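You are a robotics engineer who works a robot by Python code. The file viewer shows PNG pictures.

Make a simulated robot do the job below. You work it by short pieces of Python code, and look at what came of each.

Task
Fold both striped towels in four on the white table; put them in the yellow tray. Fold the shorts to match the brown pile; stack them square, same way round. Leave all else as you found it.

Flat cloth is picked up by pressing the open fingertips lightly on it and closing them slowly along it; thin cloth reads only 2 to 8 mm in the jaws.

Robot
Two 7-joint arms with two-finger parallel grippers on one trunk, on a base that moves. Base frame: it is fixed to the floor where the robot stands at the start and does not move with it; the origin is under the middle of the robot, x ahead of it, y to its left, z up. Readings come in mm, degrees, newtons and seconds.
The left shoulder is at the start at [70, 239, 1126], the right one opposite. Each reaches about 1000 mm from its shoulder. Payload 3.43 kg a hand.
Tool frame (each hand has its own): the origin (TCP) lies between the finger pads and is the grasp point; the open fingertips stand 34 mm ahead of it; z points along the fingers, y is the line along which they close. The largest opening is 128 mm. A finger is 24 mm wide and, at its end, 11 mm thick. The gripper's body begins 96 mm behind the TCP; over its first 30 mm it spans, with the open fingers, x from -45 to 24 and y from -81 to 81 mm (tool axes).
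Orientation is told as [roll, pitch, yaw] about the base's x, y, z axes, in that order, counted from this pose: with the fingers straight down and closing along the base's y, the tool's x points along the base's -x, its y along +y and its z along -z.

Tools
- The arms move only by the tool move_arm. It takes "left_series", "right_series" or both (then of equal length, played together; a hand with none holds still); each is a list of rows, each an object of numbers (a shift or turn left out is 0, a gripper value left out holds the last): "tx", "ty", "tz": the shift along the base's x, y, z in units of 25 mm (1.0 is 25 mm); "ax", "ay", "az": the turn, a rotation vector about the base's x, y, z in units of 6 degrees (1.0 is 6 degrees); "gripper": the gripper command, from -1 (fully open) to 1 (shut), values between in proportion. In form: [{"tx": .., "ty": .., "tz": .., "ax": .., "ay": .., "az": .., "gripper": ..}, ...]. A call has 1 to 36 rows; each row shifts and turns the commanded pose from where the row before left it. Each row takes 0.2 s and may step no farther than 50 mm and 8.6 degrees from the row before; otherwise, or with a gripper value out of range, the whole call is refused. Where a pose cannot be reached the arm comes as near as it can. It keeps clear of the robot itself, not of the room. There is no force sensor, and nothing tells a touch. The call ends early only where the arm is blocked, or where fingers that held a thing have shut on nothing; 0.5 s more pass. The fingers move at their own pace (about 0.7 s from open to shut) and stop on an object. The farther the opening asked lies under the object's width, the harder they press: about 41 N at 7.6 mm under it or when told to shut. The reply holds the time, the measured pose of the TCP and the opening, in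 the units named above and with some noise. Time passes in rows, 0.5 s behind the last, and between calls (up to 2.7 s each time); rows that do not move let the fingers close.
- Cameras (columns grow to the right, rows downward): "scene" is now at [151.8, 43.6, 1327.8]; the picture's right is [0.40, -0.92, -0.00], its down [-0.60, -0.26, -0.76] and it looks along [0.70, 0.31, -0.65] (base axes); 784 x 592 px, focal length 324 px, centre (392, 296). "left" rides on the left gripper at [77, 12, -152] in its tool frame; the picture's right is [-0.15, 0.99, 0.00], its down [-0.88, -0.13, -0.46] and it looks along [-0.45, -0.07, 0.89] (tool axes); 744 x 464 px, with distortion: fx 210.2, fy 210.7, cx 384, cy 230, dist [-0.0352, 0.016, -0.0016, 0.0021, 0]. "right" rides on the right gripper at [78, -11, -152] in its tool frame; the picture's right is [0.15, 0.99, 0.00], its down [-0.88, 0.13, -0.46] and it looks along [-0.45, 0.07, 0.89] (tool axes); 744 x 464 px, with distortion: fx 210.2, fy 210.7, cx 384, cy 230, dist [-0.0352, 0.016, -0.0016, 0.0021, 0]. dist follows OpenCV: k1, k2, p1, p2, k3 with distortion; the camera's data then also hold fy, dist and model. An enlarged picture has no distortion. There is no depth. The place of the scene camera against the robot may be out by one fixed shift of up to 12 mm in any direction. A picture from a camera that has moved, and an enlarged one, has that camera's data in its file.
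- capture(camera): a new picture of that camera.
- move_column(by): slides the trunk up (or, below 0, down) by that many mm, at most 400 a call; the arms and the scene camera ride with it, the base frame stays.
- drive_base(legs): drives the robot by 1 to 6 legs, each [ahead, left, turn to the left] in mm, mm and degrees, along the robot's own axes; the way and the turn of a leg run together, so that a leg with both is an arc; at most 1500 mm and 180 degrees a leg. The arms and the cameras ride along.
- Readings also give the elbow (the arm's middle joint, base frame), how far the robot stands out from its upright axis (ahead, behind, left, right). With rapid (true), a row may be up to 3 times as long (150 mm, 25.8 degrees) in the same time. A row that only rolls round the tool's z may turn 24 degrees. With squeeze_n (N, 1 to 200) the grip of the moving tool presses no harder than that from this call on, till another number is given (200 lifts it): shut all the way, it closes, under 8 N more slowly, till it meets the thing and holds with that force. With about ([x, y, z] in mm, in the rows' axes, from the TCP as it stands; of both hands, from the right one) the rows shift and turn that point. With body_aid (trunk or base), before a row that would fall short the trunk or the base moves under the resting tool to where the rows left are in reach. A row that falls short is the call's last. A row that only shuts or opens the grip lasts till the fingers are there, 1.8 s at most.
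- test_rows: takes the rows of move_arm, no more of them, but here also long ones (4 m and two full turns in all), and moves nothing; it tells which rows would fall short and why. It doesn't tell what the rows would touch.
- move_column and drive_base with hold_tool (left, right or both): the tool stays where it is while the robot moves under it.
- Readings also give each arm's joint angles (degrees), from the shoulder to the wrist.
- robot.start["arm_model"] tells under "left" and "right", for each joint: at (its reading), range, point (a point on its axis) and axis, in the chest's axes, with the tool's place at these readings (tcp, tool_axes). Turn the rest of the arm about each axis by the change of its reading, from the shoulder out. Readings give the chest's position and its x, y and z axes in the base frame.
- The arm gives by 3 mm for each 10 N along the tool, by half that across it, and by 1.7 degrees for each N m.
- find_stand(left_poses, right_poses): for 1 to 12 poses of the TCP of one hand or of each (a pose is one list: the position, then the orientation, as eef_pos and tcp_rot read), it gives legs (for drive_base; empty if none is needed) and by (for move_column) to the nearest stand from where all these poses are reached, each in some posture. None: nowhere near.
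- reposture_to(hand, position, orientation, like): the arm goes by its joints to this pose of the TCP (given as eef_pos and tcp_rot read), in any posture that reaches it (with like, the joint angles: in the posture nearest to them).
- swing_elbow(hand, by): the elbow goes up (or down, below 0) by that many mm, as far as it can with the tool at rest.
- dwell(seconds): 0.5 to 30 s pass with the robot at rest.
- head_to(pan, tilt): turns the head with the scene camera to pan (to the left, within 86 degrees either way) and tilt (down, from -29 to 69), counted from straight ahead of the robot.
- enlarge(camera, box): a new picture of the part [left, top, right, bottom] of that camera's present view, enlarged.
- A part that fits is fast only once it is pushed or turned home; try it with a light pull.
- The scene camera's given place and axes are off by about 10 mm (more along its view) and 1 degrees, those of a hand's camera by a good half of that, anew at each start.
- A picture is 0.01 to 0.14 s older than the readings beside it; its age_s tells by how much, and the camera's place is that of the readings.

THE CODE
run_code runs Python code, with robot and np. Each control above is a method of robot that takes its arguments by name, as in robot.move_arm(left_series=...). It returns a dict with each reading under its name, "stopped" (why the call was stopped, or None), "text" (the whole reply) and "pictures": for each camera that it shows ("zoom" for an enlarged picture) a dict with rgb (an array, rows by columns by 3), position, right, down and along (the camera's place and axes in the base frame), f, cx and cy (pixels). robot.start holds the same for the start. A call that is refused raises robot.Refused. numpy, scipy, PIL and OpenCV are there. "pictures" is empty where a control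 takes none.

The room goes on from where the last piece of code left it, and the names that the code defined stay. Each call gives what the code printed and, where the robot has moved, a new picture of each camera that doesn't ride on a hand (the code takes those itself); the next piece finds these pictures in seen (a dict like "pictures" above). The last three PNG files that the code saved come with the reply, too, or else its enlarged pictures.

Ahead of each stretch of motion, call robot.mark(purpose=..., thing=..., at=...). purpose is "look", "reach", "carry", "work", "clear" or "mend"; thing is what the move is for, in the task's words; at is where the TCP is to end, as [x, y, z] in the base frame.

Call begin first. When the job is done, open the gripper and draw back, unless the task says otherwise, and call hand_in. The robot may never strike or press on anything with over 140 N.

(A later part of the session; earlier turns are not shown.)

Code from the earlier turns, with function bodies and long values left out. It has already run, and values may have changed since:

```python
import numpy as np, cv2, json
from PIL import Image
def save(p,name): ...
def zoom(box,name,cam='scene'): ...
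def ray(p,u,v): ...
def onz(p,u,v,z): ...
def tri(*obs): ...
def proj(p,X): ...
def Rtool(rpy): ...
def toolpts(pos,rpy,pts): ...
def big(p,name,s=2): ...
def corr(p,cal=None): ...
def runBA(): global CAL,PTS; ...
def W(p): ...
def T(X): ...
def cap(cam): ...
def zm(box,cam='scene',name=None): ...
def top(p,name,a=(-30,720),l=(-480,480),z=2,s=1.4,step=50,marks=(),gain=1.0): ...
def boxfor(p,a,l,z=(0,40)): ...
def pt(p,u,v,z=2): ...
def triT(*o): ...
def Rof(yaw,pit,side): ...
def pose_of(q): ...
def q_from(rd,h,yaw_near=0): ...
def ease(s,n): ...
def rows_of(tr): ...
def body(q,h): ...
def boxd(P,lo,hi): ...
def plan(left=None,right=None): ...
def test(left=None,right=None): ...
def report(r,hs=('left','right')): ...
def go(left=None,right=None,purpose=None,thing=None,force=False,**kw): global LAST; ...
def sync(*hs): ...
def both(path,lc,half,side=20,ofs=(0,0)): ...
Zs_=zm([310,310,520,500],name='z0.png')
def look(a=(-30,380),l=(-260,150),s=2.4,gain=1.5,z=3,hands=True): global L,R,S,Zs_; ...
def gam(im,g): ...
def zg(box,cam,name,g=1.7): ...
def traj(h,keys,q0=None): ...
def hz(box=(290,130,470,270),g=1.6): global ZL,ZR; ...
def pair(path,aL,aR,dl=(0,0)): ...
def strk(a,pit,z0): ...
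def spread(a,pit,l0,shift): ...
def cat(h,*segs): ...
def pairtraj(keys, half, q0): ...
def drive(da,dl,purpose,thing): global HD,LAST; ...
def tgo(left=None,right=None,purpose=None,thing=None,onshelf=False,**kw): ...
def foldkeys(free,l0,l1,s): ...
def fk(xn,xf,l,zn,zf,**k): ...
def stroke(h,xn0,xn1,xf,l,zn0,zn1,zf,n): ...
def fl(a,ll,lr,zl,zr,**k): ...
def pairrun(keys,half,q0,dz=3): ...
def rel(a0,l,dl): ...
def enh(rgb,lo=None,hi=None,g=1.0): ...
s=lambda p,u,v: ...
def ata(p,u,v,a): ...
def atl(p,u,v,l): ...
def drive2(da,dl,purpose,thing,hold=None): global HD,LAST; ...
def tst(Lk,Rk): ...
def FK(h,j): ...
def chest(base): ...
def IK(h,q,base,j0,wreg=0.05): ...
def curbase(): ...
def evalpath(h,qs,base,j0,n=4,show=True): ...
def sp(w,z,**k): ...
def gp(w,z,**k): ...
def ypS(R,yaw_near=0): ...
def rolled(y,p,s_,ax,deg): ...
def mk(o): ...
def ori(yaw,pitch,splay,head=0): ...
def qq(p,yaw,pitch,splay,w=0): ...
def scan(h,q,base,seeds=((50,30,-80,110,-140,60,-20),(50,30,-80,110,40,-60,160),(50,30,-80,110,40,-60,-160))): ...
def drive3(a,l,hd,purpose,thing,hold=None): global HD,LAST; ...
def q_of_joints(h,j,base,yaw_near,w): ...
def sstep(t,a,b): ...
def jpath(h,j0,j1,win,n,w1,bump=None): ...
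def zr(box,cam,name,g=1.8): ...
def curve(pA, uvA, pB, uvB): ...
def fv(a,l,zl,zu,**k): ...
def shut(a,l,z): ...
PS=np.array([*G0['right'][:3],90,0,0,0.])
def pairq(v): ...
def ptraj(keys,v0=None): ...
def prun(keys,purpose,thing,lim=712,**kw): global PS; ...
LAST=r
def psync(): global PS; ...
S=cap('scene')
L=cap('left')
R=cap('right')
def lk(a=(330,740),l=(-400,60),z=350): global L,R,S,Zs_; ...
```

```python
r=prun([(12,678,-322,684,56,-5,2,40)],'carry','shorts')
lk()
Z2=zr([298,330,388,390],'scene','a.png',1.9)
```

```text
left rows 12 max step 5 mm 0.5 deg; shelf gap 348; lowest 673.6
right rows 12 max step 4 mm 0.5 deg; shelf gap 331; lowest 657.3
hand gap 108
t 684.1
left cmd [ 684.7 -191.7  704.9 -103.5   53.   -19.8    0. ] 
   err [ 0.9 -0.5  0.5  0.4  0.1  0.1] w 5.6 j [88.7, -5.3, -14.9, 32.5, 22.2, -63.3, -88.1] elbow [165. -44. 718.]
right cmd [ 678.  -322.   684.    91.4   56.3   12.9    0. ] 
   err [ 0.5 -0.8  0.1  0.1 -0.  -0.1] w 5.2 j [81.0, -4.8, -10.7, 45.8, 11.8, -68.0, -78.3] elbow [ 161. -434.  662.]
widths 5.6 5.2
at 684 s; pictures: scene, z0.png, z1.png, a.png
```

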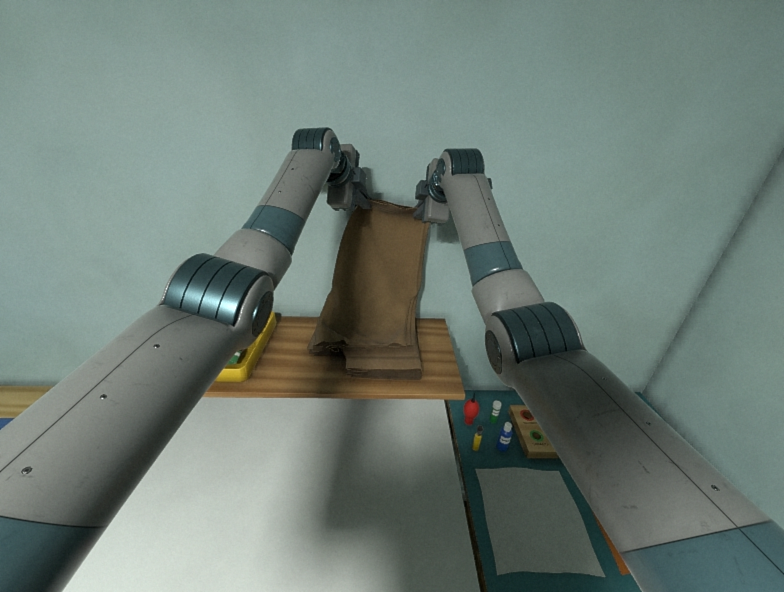

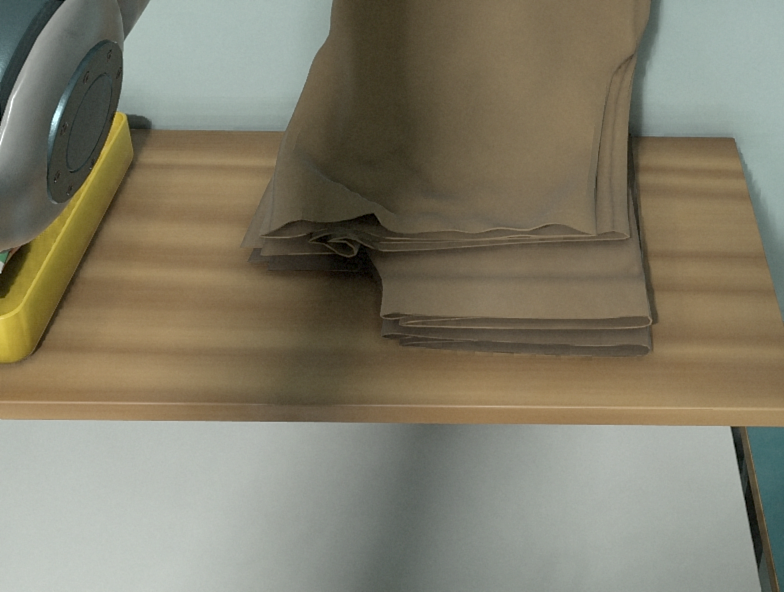

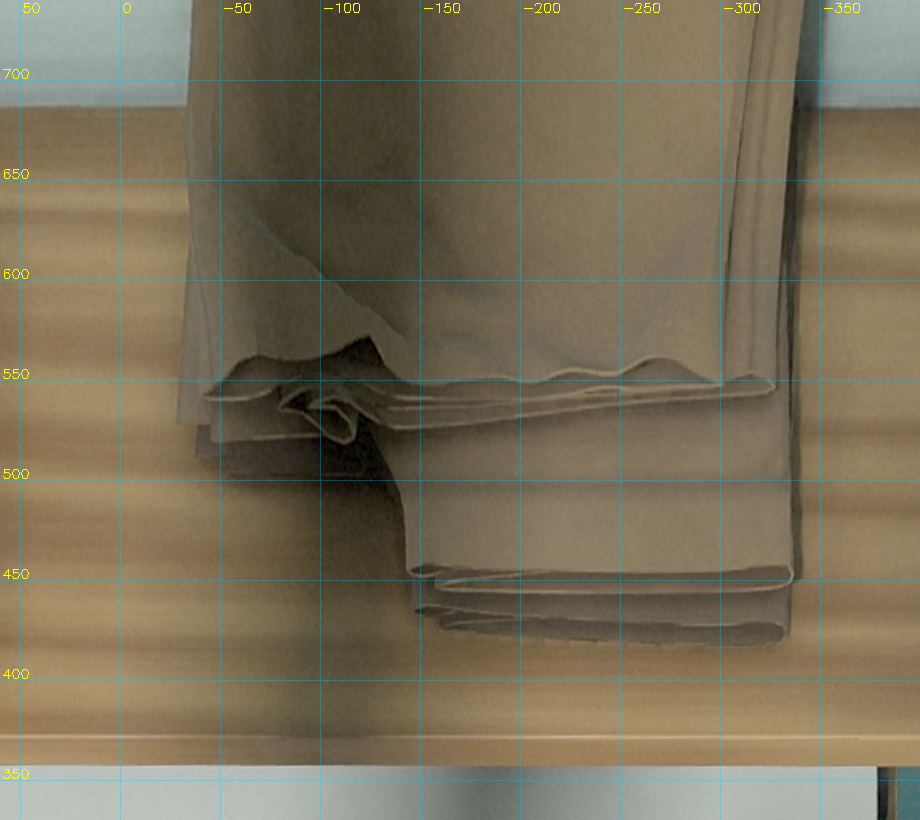

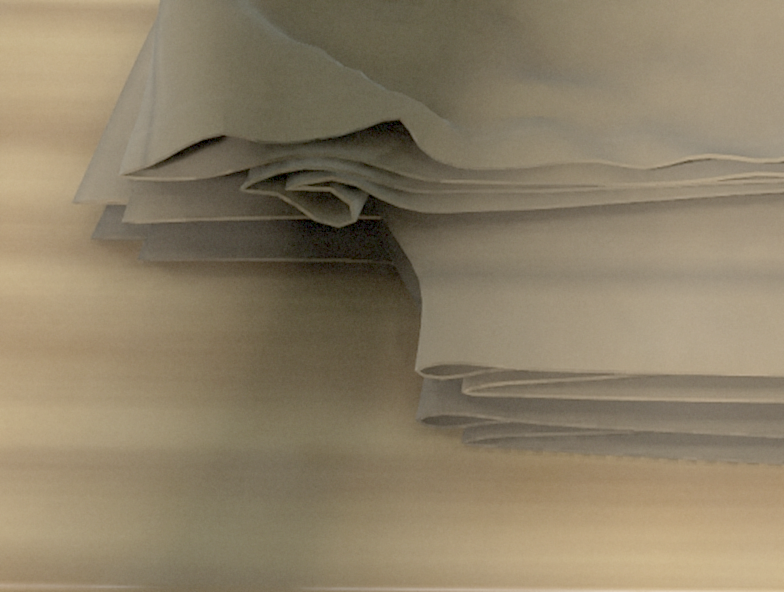

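```python
K=[(7,610,-310,762,64,-3,2,40),(15,450,-290,778,74,-2,2,45),(21,335,-275,735,74,-2,2,45),(34,322,-270,450,62,-2,2,45)]
tl,tr,V=ptraj(K); tst(tl,tr); print(V[::3,[0,2]].round().T)
```

```text
left rows 34 max step 30 mm 1.7 deg; shelf gap 151; lowest 454.2
right rows 34 max step 30 mm 1.7 deg; shelf gap 132; lowest 429.5
hand gap 108
True every row is in reach
[[678. 662. 629. 585. 520. 452. 378. 335. 329. 325. 323. 322.]
 [684. 718. 753. 767. 775. 778. 764. 733. 690. 628. 550. 462.]]
at 684 s; pictures: scene
```

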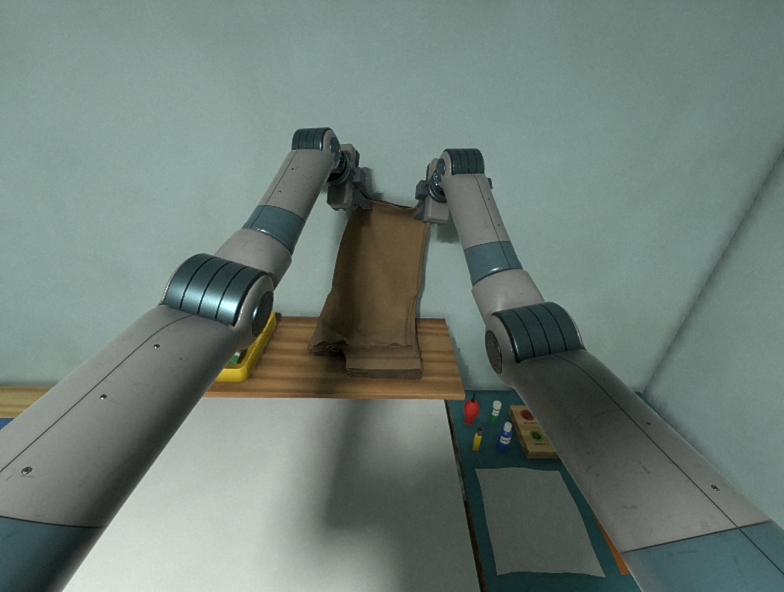

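```python
r=prun(K,'mend','shorts')
S=cap('scene'); L=cap('left'); R=cap('right'); Image.fromarray(gam(np.vstack([L['rgb'],R['rgb']]),1.4)).save('h.png')
ZL=zr([90,60,330,210],'left','b.png',1.8); ZR=zr([470,140,650,290],'right','c.png',1.8)
```

```text
left rows 34 max step 30 mm 1.7 deg; shelf gap 151; lowest 454.2
right rows 34 max step 30 mm 1.7 deg; shelf gap 132; lowest 429.5
hand gap 108
t 692.4
left cmd [ 321.6 -139.6  470.8 -101.6   59.7  -18.     0. ] 
   err [-1.9 -0.1 -0.3 -0.2  0.1 -0.4] w 5.6 j [24.6, 10.2, -22.5, 134.0, 7.7, -90.0, -68.5] elbow [-57.  69. 324.]
right cmd [ 322.  -270.   450.    95.3   61.4   16.1    0. ] 
   err [ 1.  -0.7  0.3  0.   0.2 -0.1] w 5.2 j [22.0, 1.6, -28.4, 129.2, -4.6, -85.9, -64.9] elbow [ -78. -471.  310.]
widths 5.6 5.2
at 693 s; pictures: scene, h.png, b.png, c.png
```

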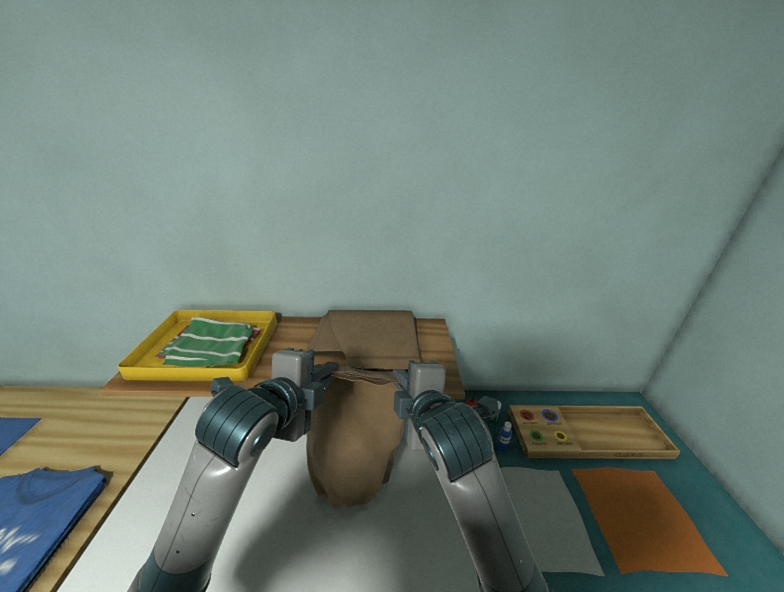

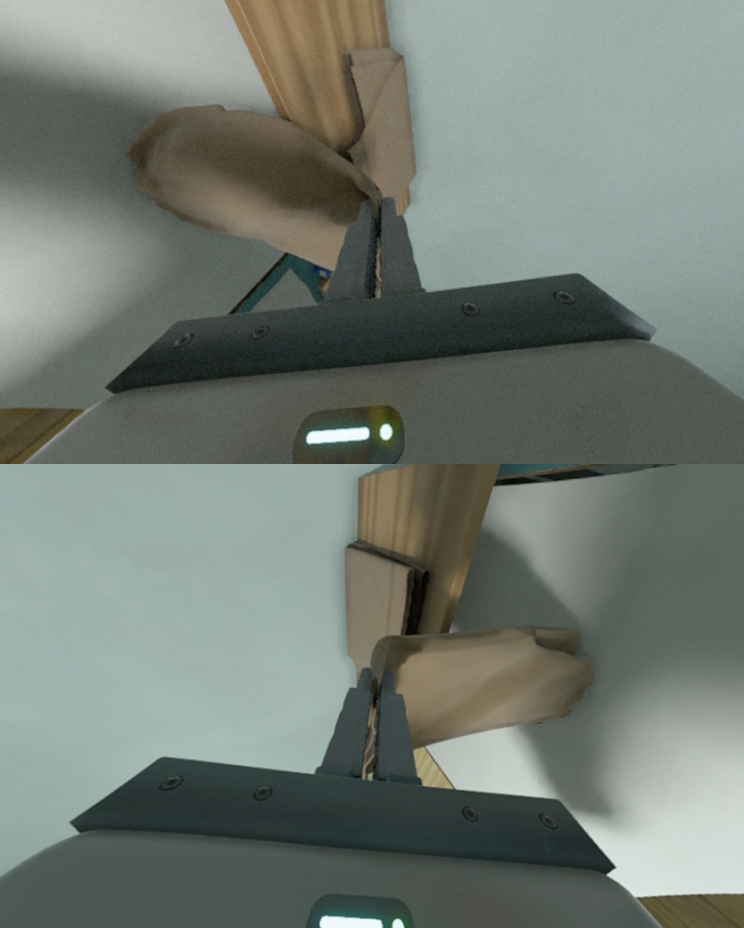

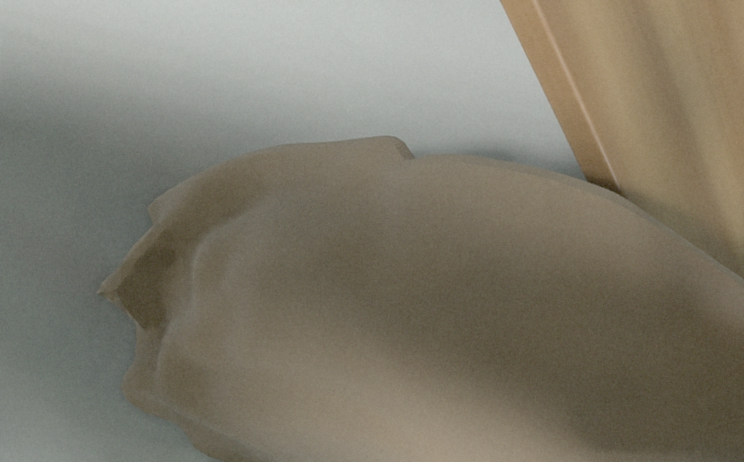

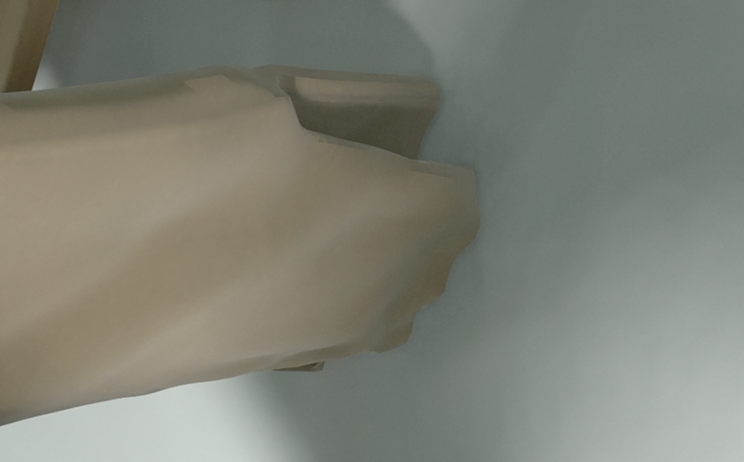

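```python
r=prun([(6,410,-272,432,62,-2,2,45),(11,478,-280,436,62,-2,2,45),(19,545,-292,495,60,-2,2,45),(32,608,-306,585,56,-3,2,40)],'mend','shorts')
lk()
Z2=zr([290,360,380,440],'scene','a.png',1.9)
```

```text
left rows 32 max step 16 mm 0.4 deg; shelf gap 116; lowest 436.2
right rows 32 max step 16 mm 0.4 deg; shelf gap 95; lowest 411.6
hand gap 108
t 700.5
left cmd [ 610.1 -175.6  605.9 -101.5   53.7  -17.9    0. ] 
   err [-1.8  0.  -0.3  0.3  0.2  0. ] w 5.6 j [65.7, 1.1, -19.9, 72.2, 18.9, -76.7, -76.9] elbow [142.   1. 548.]
right cmd [ 608.  -306.   585.    93.4   55.8   14.9    0. ] 
   err [ 1.1 -1.1  0.2 -0.   0.1  0.1] w 5.2 j [62.7, -0.3, -18.2, 73.4, 14.2, -75.0, -71.8] elbow [ 130. -463.  526.]
widths 5.6 5.2
at 701 s; pictures: scene, z0.png, z1.png, a.png
```

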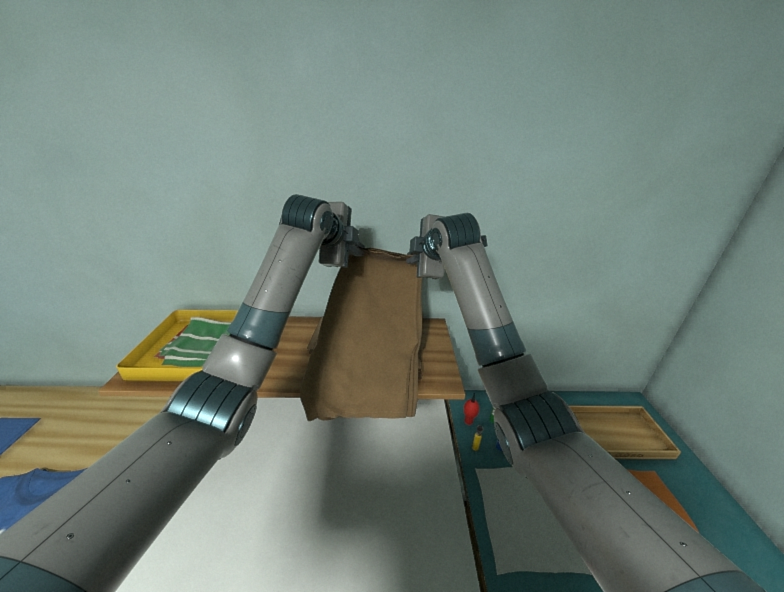

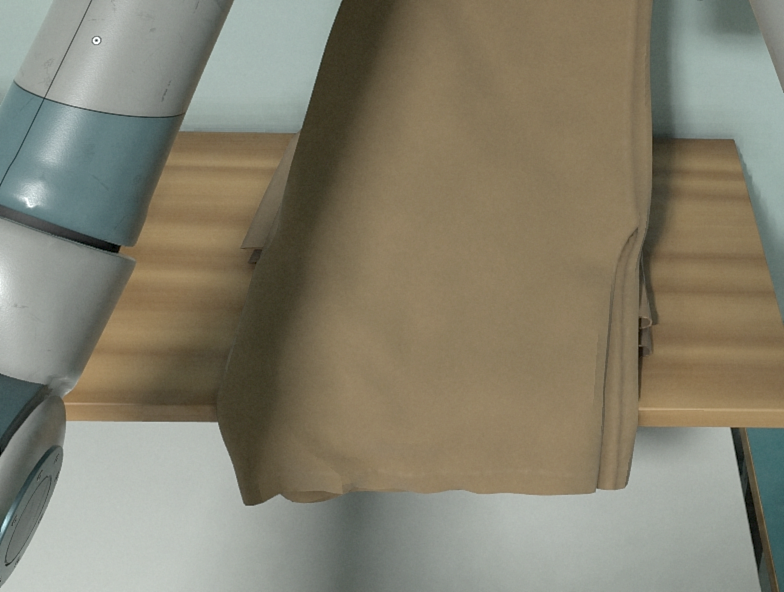

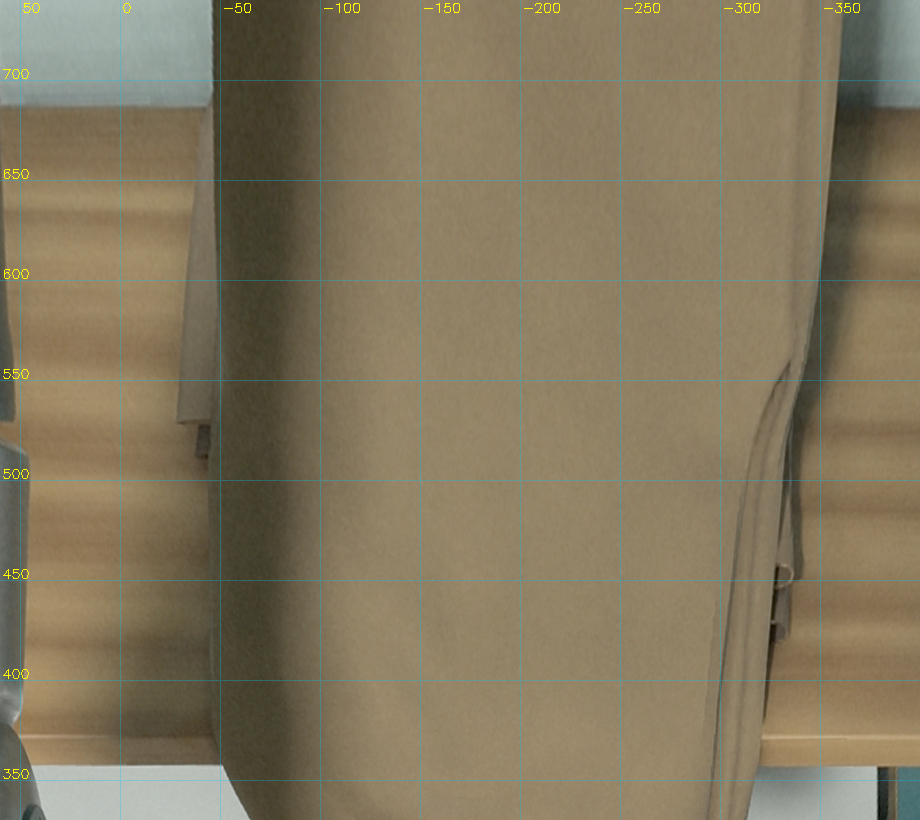

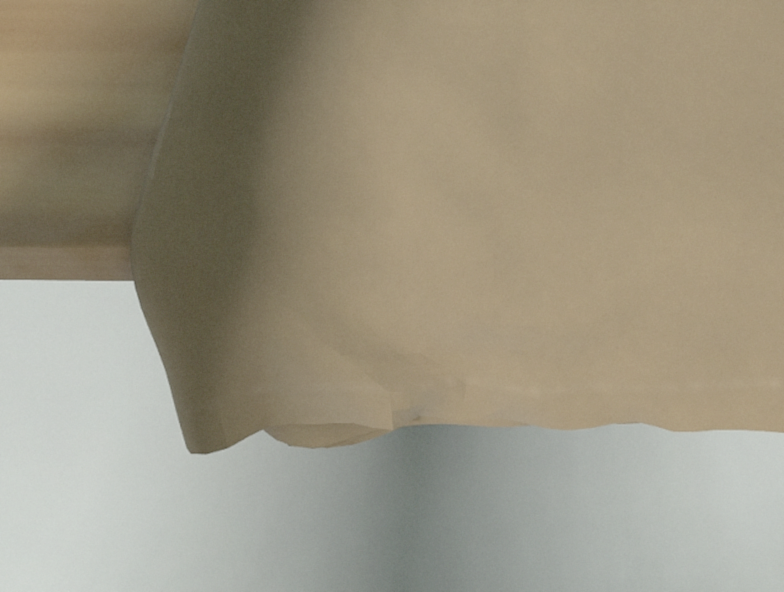

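```python
r=prun([(12,640,-312,650,56,-3,2,40)],'mend','shorts')
lk()
Z2=zr([290,345,380,405],'scene','a.png',1.9)
```

```text
left rows 12 max step 7 mm 0.0 deg; shelf gap 270; lowest 595.6
right rows 12 max step 7 mm 0.0 deg; shelf gap 248; lowest 573.9
hand gap 108
t 704.7
left cmd [ 642.1 -181.6  670.9 -101.5   53.7  -17.9    0. ] 
   err [-1.3 -0.4 -0.3  0.3  0.2  0. ] w 5.6 j [76.1, -1.0, -19.5, 58.8, 20.6, -74.3, -78.9] elbow [162. -15. 622.]
right cmd [ 640.  -312.   650.    93.4   55.8   14.9    0. ] 
   err [ 0.9 -1.4  0.2 -0.   0.1  0.1] w 5.2 j [72.5, -1.1, -17.3, 62.1, 16.6, -73.7, -73.8] elbow [ 153. -458.  598.]
widths 5.6 5.2
at 705 s; pictures: scene, z0.png, z1.png, a.png
```

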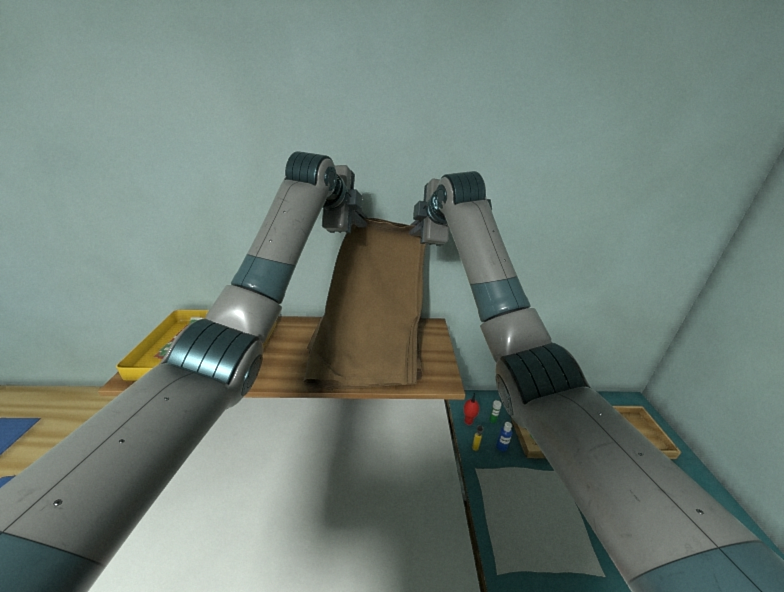

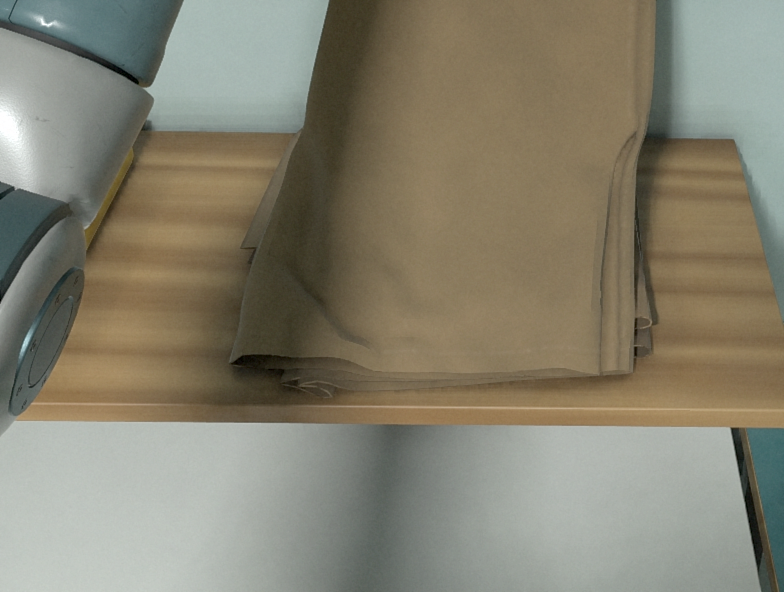

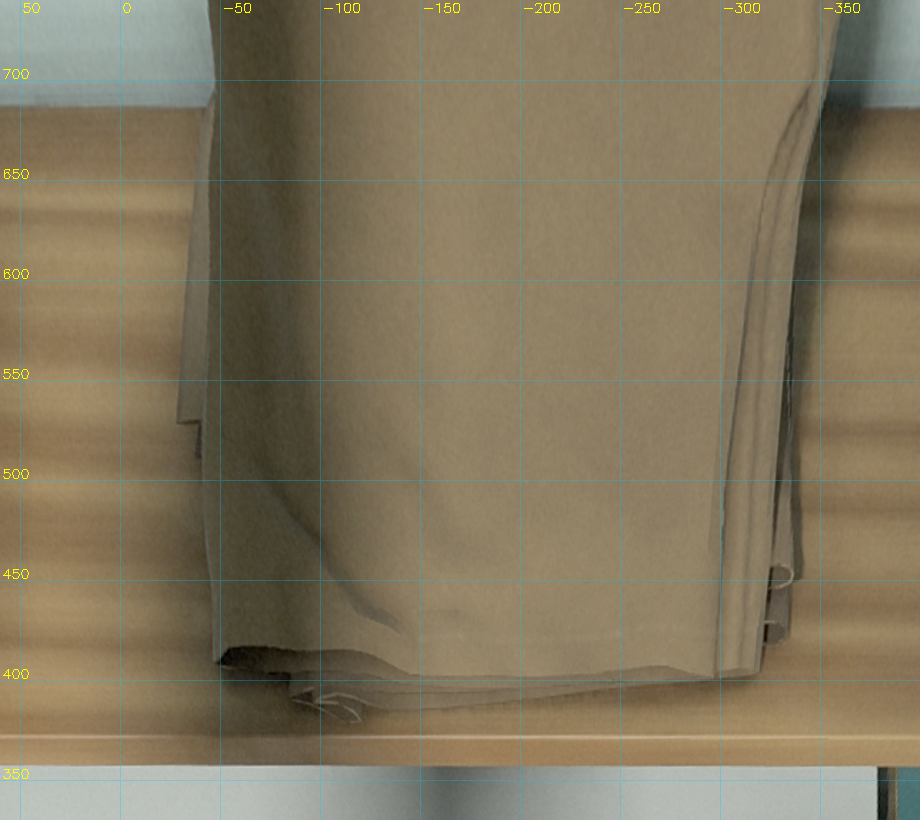

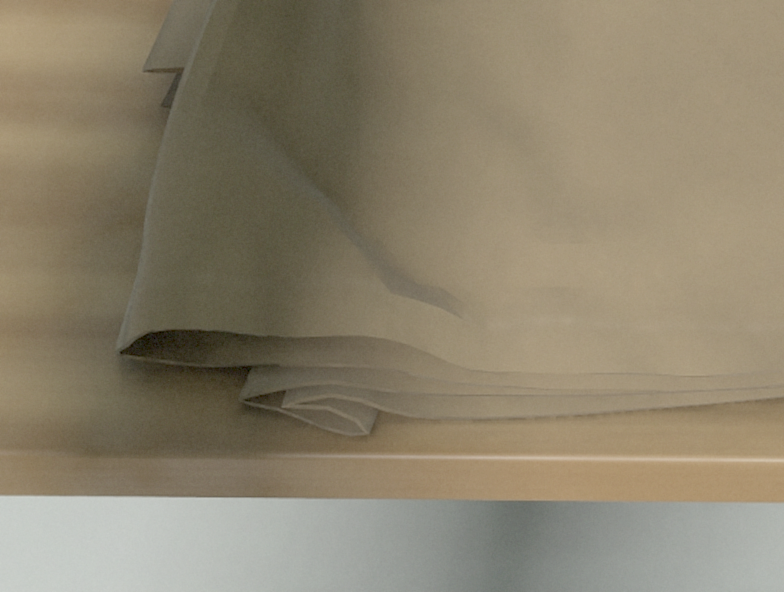

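```python
r=prun([(12,680,-303,672,56,-3,2,40)],'carry','shorts')
lk()
```

```text
left rows 12 max step 4 mm 0.0 deg; shelf gap 335; lowest 660.6
right rows 12 max step 4 mm 0.0 deg; shelf gap 313; lowest 638.9
hand gap 108
t 707.7
left cmd [ 682.1 -172.6  692.9 -101.5   53.7  -17.9    0. ] 
   err [-0.3  0.3 -0.5  0.3  0.2  0. ] w 5.6 j [84.9, -2.6, -18.4, 40.0, 23.0, -65.6, -84.3] elbow [168. -26. 688.]
right cmd [ 680.  -303.   672.    93.4   55.8   14.9    0. ] 
   err [ 1.3 -0.9 -0.4 -0.   0.1  0.1] w 5.2 j [81.2, -3.6, -17.0, 44.0, 17.8, -65.1, -76.7] elbow [ 162. -439.  662.]
widths 5.6 5.2
at 708 s; pictures: scene, h.png, z0.png, z1.png
```

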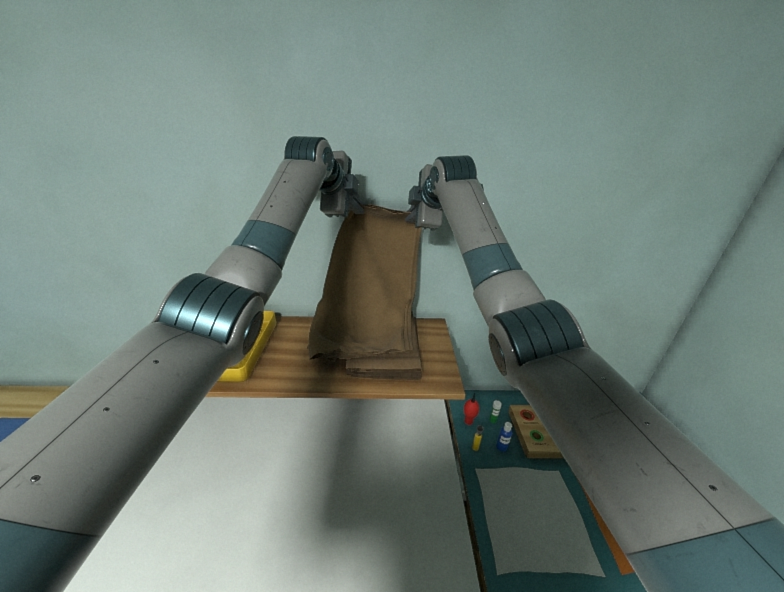

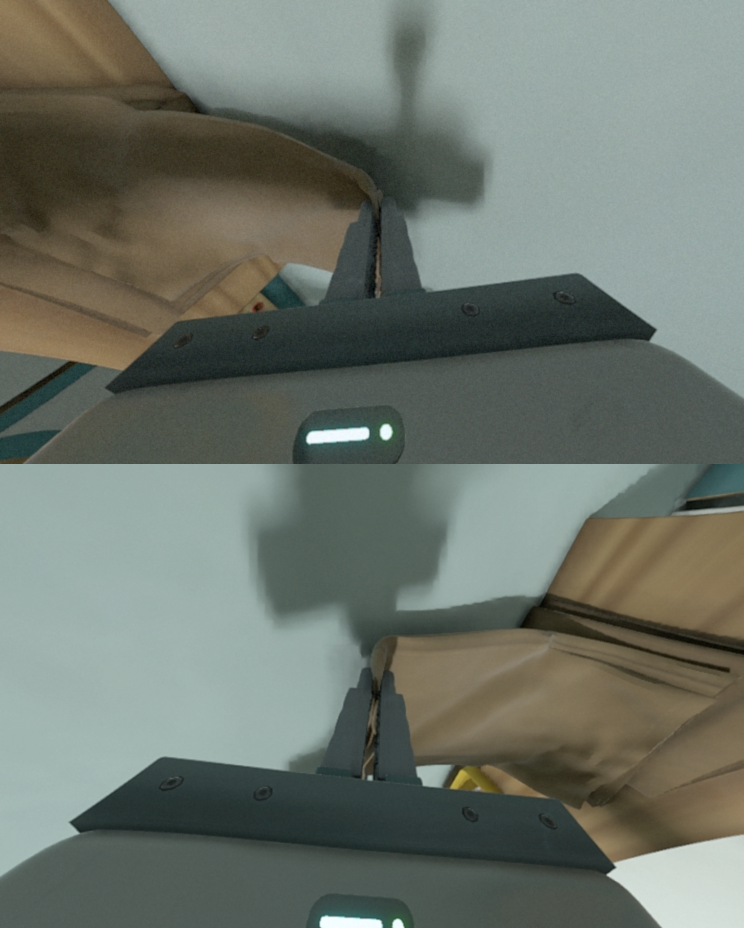

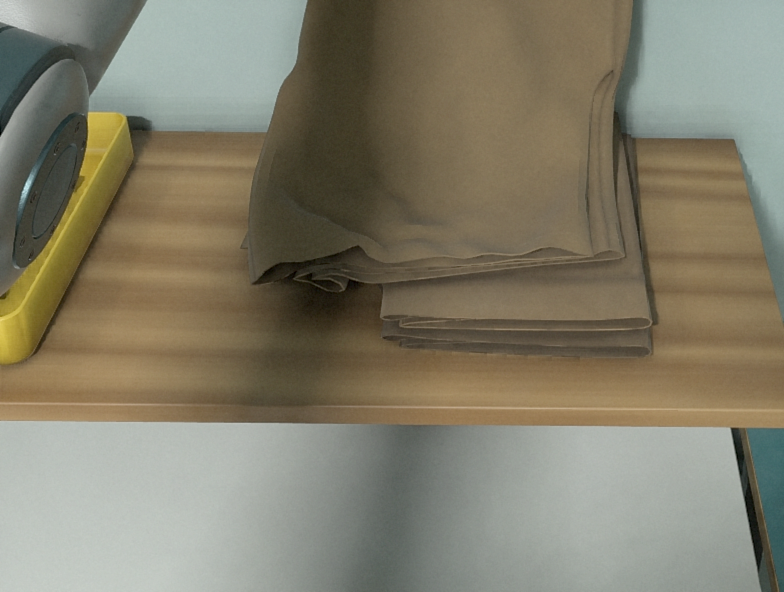

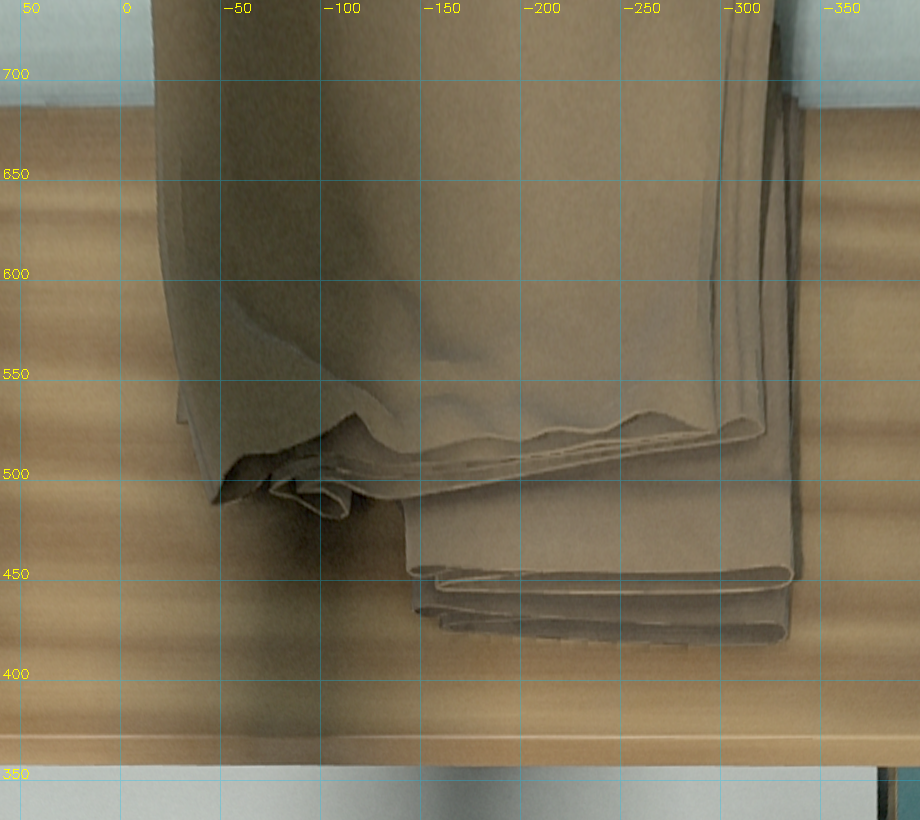

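```python
r=prun([(7,678,-320,675,56,-5,2.3,40),(18,684,-312,620,58,-3,1,40)],'carry','shorts')
lk()
```

```text
left rows 18 max step 9 mm 0.5 deg; shelf gap 302; lowest 627.8
right rows 18 max step 9 mm 0.5 deg; shelf gap 283; lowest 608.9
hand gap 108
t 713.2
left cmd [ 685.6 -181.2  638.5 -101.3   55.6  -18.9    0. ] 
   err [ 1.  -0.1 -0.6 -0.   0.1  0.2] w 5.6 j [78.3, -2.4, -19.0, 44.4, 21.8, -61.2, -83.6] elbow [164. -26. 640.]
right cmd [ 684.  -312.   620.    94.2   57.6   14.3    0. ] 
   err [ 1.  -1.2  0.1 -0.2 -0.2 -0. ] w 5.2 j [75.2, -2.3, -18.2, 48.1, 16.8, -61.5, -77.1] elbow [ 157. -448.  616.]
widths 5.6 5.2
at 713 s; pictures: scene, h.png, z0.png, z1.png
```

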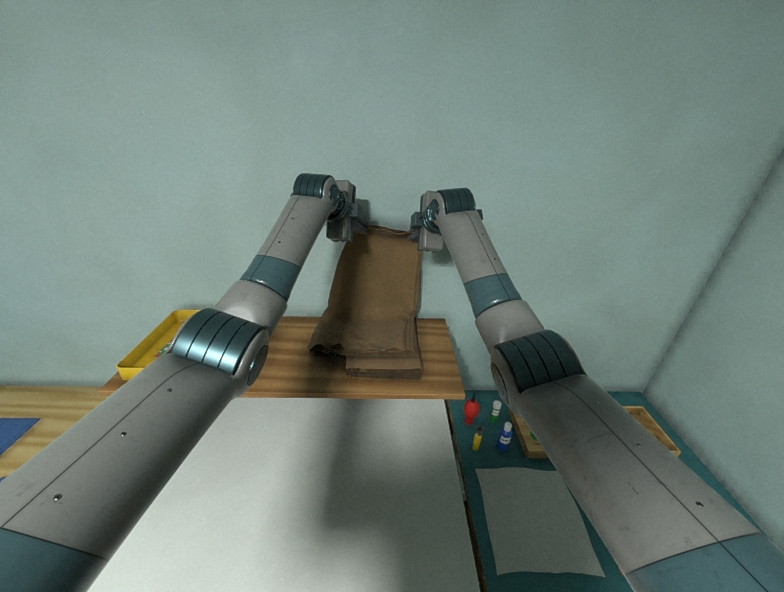

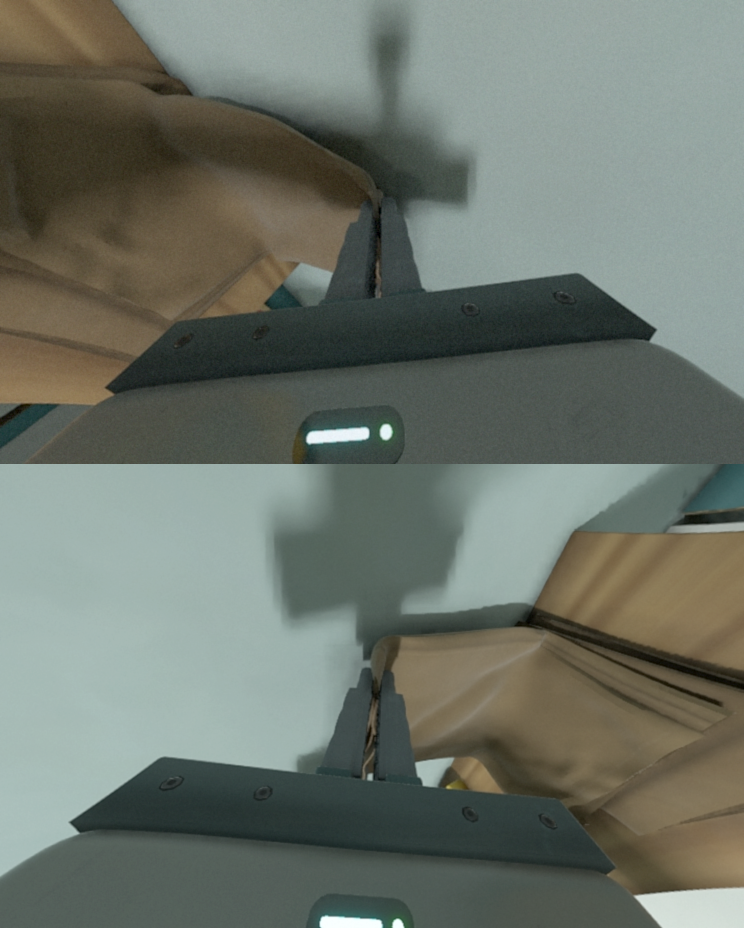

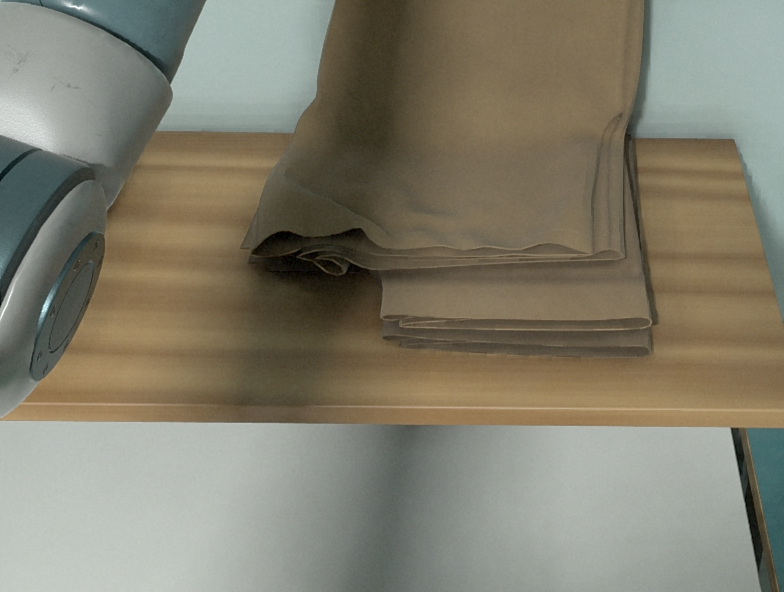

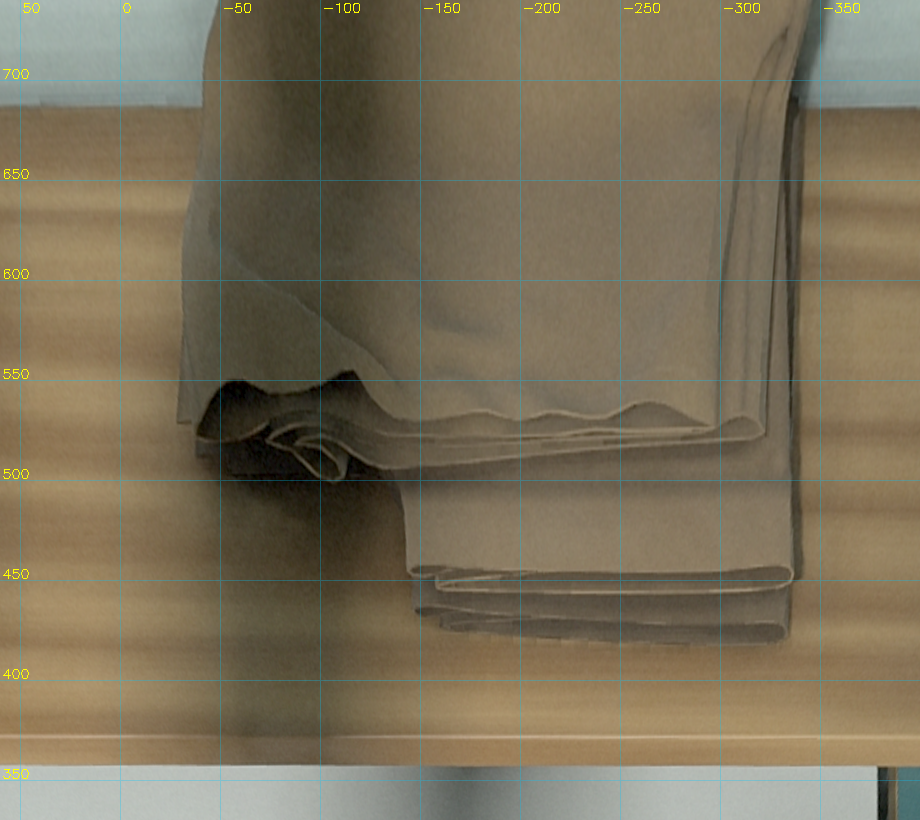

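```python
r=prun([(6,678,-308,572,58,-2,0.5,35),(14,628,-304,508,62,-1,0,18),(24,556,-302,432,68,-0.5,0,-5)],'work','fold the shorts across')
lk()
ZR=zr([330,40,640,260],'right','a.png',1.8)
```

```text
left rows 24 max step 14 mm 0.7 deg; shelf gap 77; lowest 403.2
right rows 24 max step 12 mm 0.7 deg; shelf gap 72; lowest 398.3
hand gap 108
t 719.3
left cmd [ 540.9 -170.9  437.  -100.    66.2  -18.4    0. ] 
   err [ 1.1 -0.6 -1.2 -0.1 -0.1  0.2] w 5.6 j [37.4, 3.2, -21.0, 90.7, 6.1, -56.2, -73.9] elbow [ 24.  17. 374.]
right cmd [ 556.  -302.   432.    99.    66.5   17.3    0. ] 
   err [-0.  -1.3 -0.4 -0.3 -0.1 -0.3] w 5.2 j [39.0, 2.8, -21.6, 86.9, 6.1, -54.1, -73.3] elbow [  28. -483.  382.]
widths 5.6 5.2
at 719 s; pictures: scene, z0.png, z1.png, a.png
```

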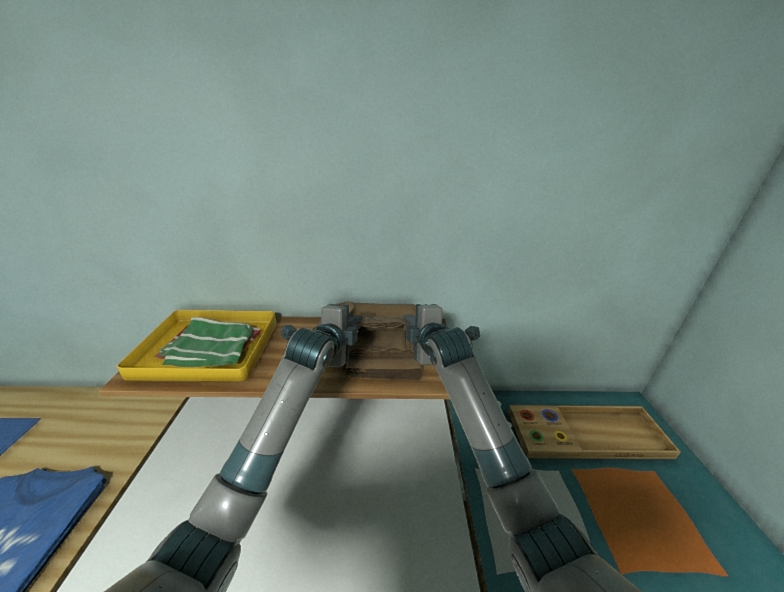

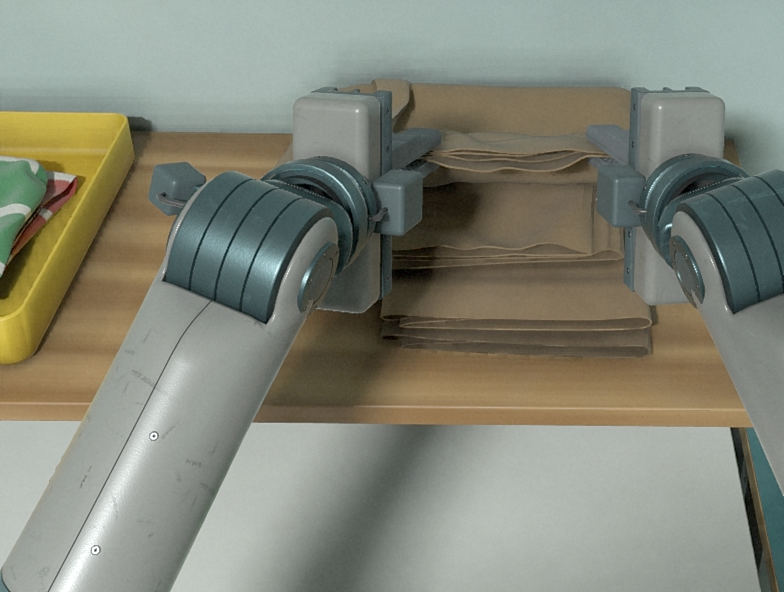

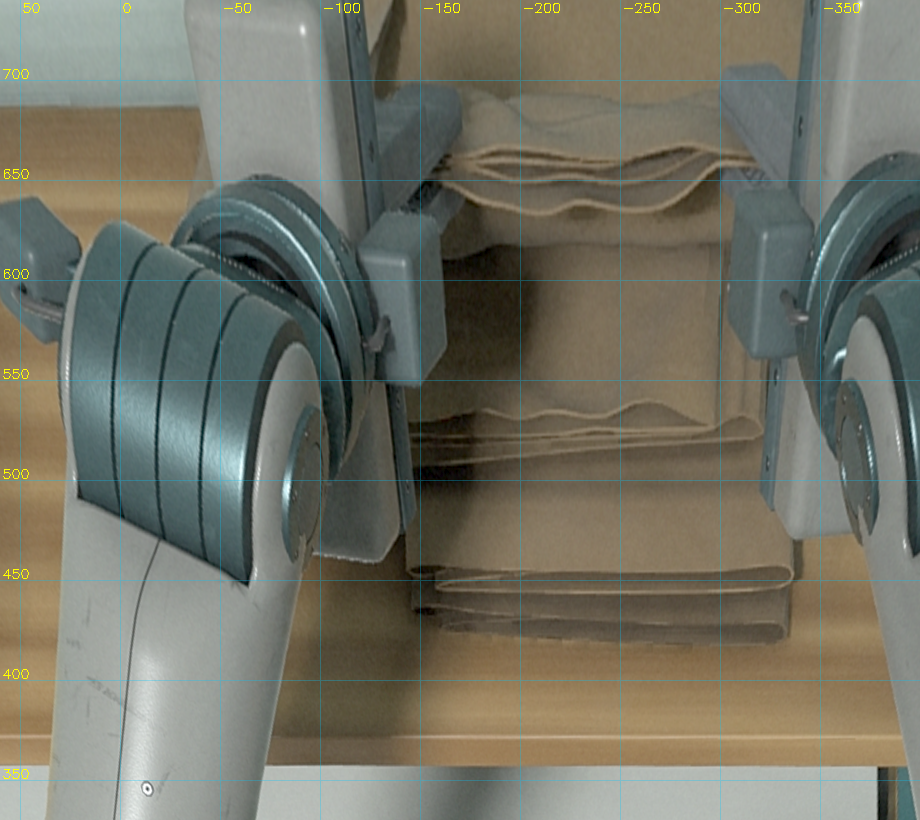

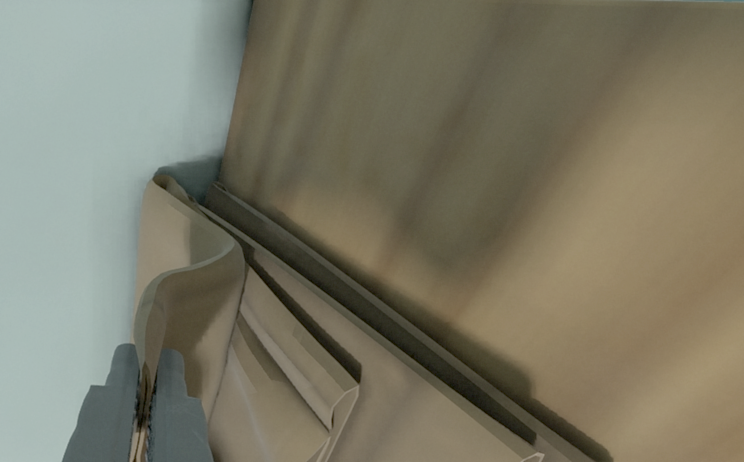

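```python
ZL=zr([130,10,450,250],'left','a.png',1.9)
Z2=zr([320,290,390,340],'scene','b.png',1.8)
```

```text
at 719 s; pictures: a.png, b.png
```

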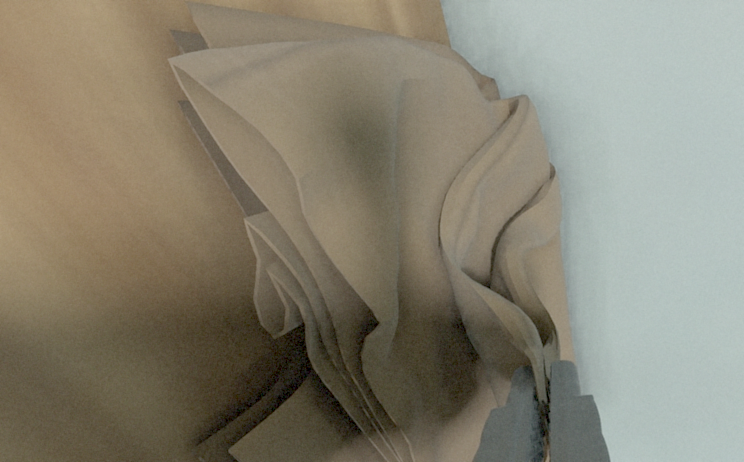

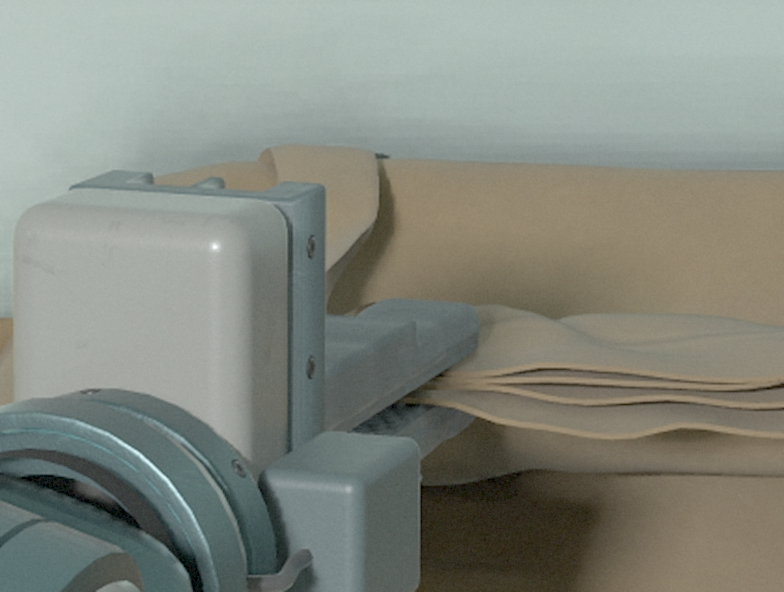

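```python
K=[(7,625,-303,535,62,-1,0,20),(13,645,-304,660,58,-1,0,40),(19,590,-302,765,66,-1,0,45),(25,455,-290,780,74,-1,-1,45),(30,345,-280,740,74,-1,-2,45),(36,340,-270,610,66,-1,-3,45)]
r=prun(K,'mend','side edge of the shorts')
robot.mark(purpose='mend',thing='side edge of the shorts',at=[round(float(x),1) for x in np.array(LAST['right_eef_pos'])+[0,0,-135]])
r=robot.move_column(by=-135.); r=robot.head_to(pan=0,tilt=45); LAST=r; sync(); psync(); print(PS,curbase())
S=cap('scene'); L=cap('left'); R=cap('right'); Image.fromarray(gam(np.vstack([L['rgb'],R['rgb']]),1.4)).save('h.png')
ZL=zr([70,60,330,230],'left','b.png',1.8); ZR=zr([470,140,670,300],'right','c.png',1.8)
```

```text
left rows 36 max step 31 mm 1.9 deg; shelf gap 77; lowest 403.2
right rows 36 max step 31 mm 1.9 deg; shelf gap 72; lowest 398.3
hand gap 108
t 727.0
left cmd [ 336.2 -138.3  619.   -98.2   64.5  -20.3    0. ] 
   err [ 1.4  0.3 -1.1  0.   0.1  0.1] w 5.6 j [42.8, 6.7, -18.5, 135.2, 13.4, -104.5, -63.9] elbow [ 52.  43. 404.]
right cmd [ 340.  -270.   610.   100.    64.3   14.8    0. ] 
   err [ 0.3 -1.3  0.1 -0.   0.1  0.2] w 5.2 j [45.9, 2.1, -30.4, 130.7, 2.8, -106.3, -62.5] elbow [  63. -474.  418.]
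widths 5.6 5.2
[ 339.95222328 -271.3555468   475.14282667   66.           -1.
   -3.           45.        ] (np.float64(-327.5345484150237), np.float64(-231.89131432206403), np.float64(-0.04635093940734514), np.float64(560.4000000000001))
at 731 s; pictures: scene, h.png, b.png, c.png
```

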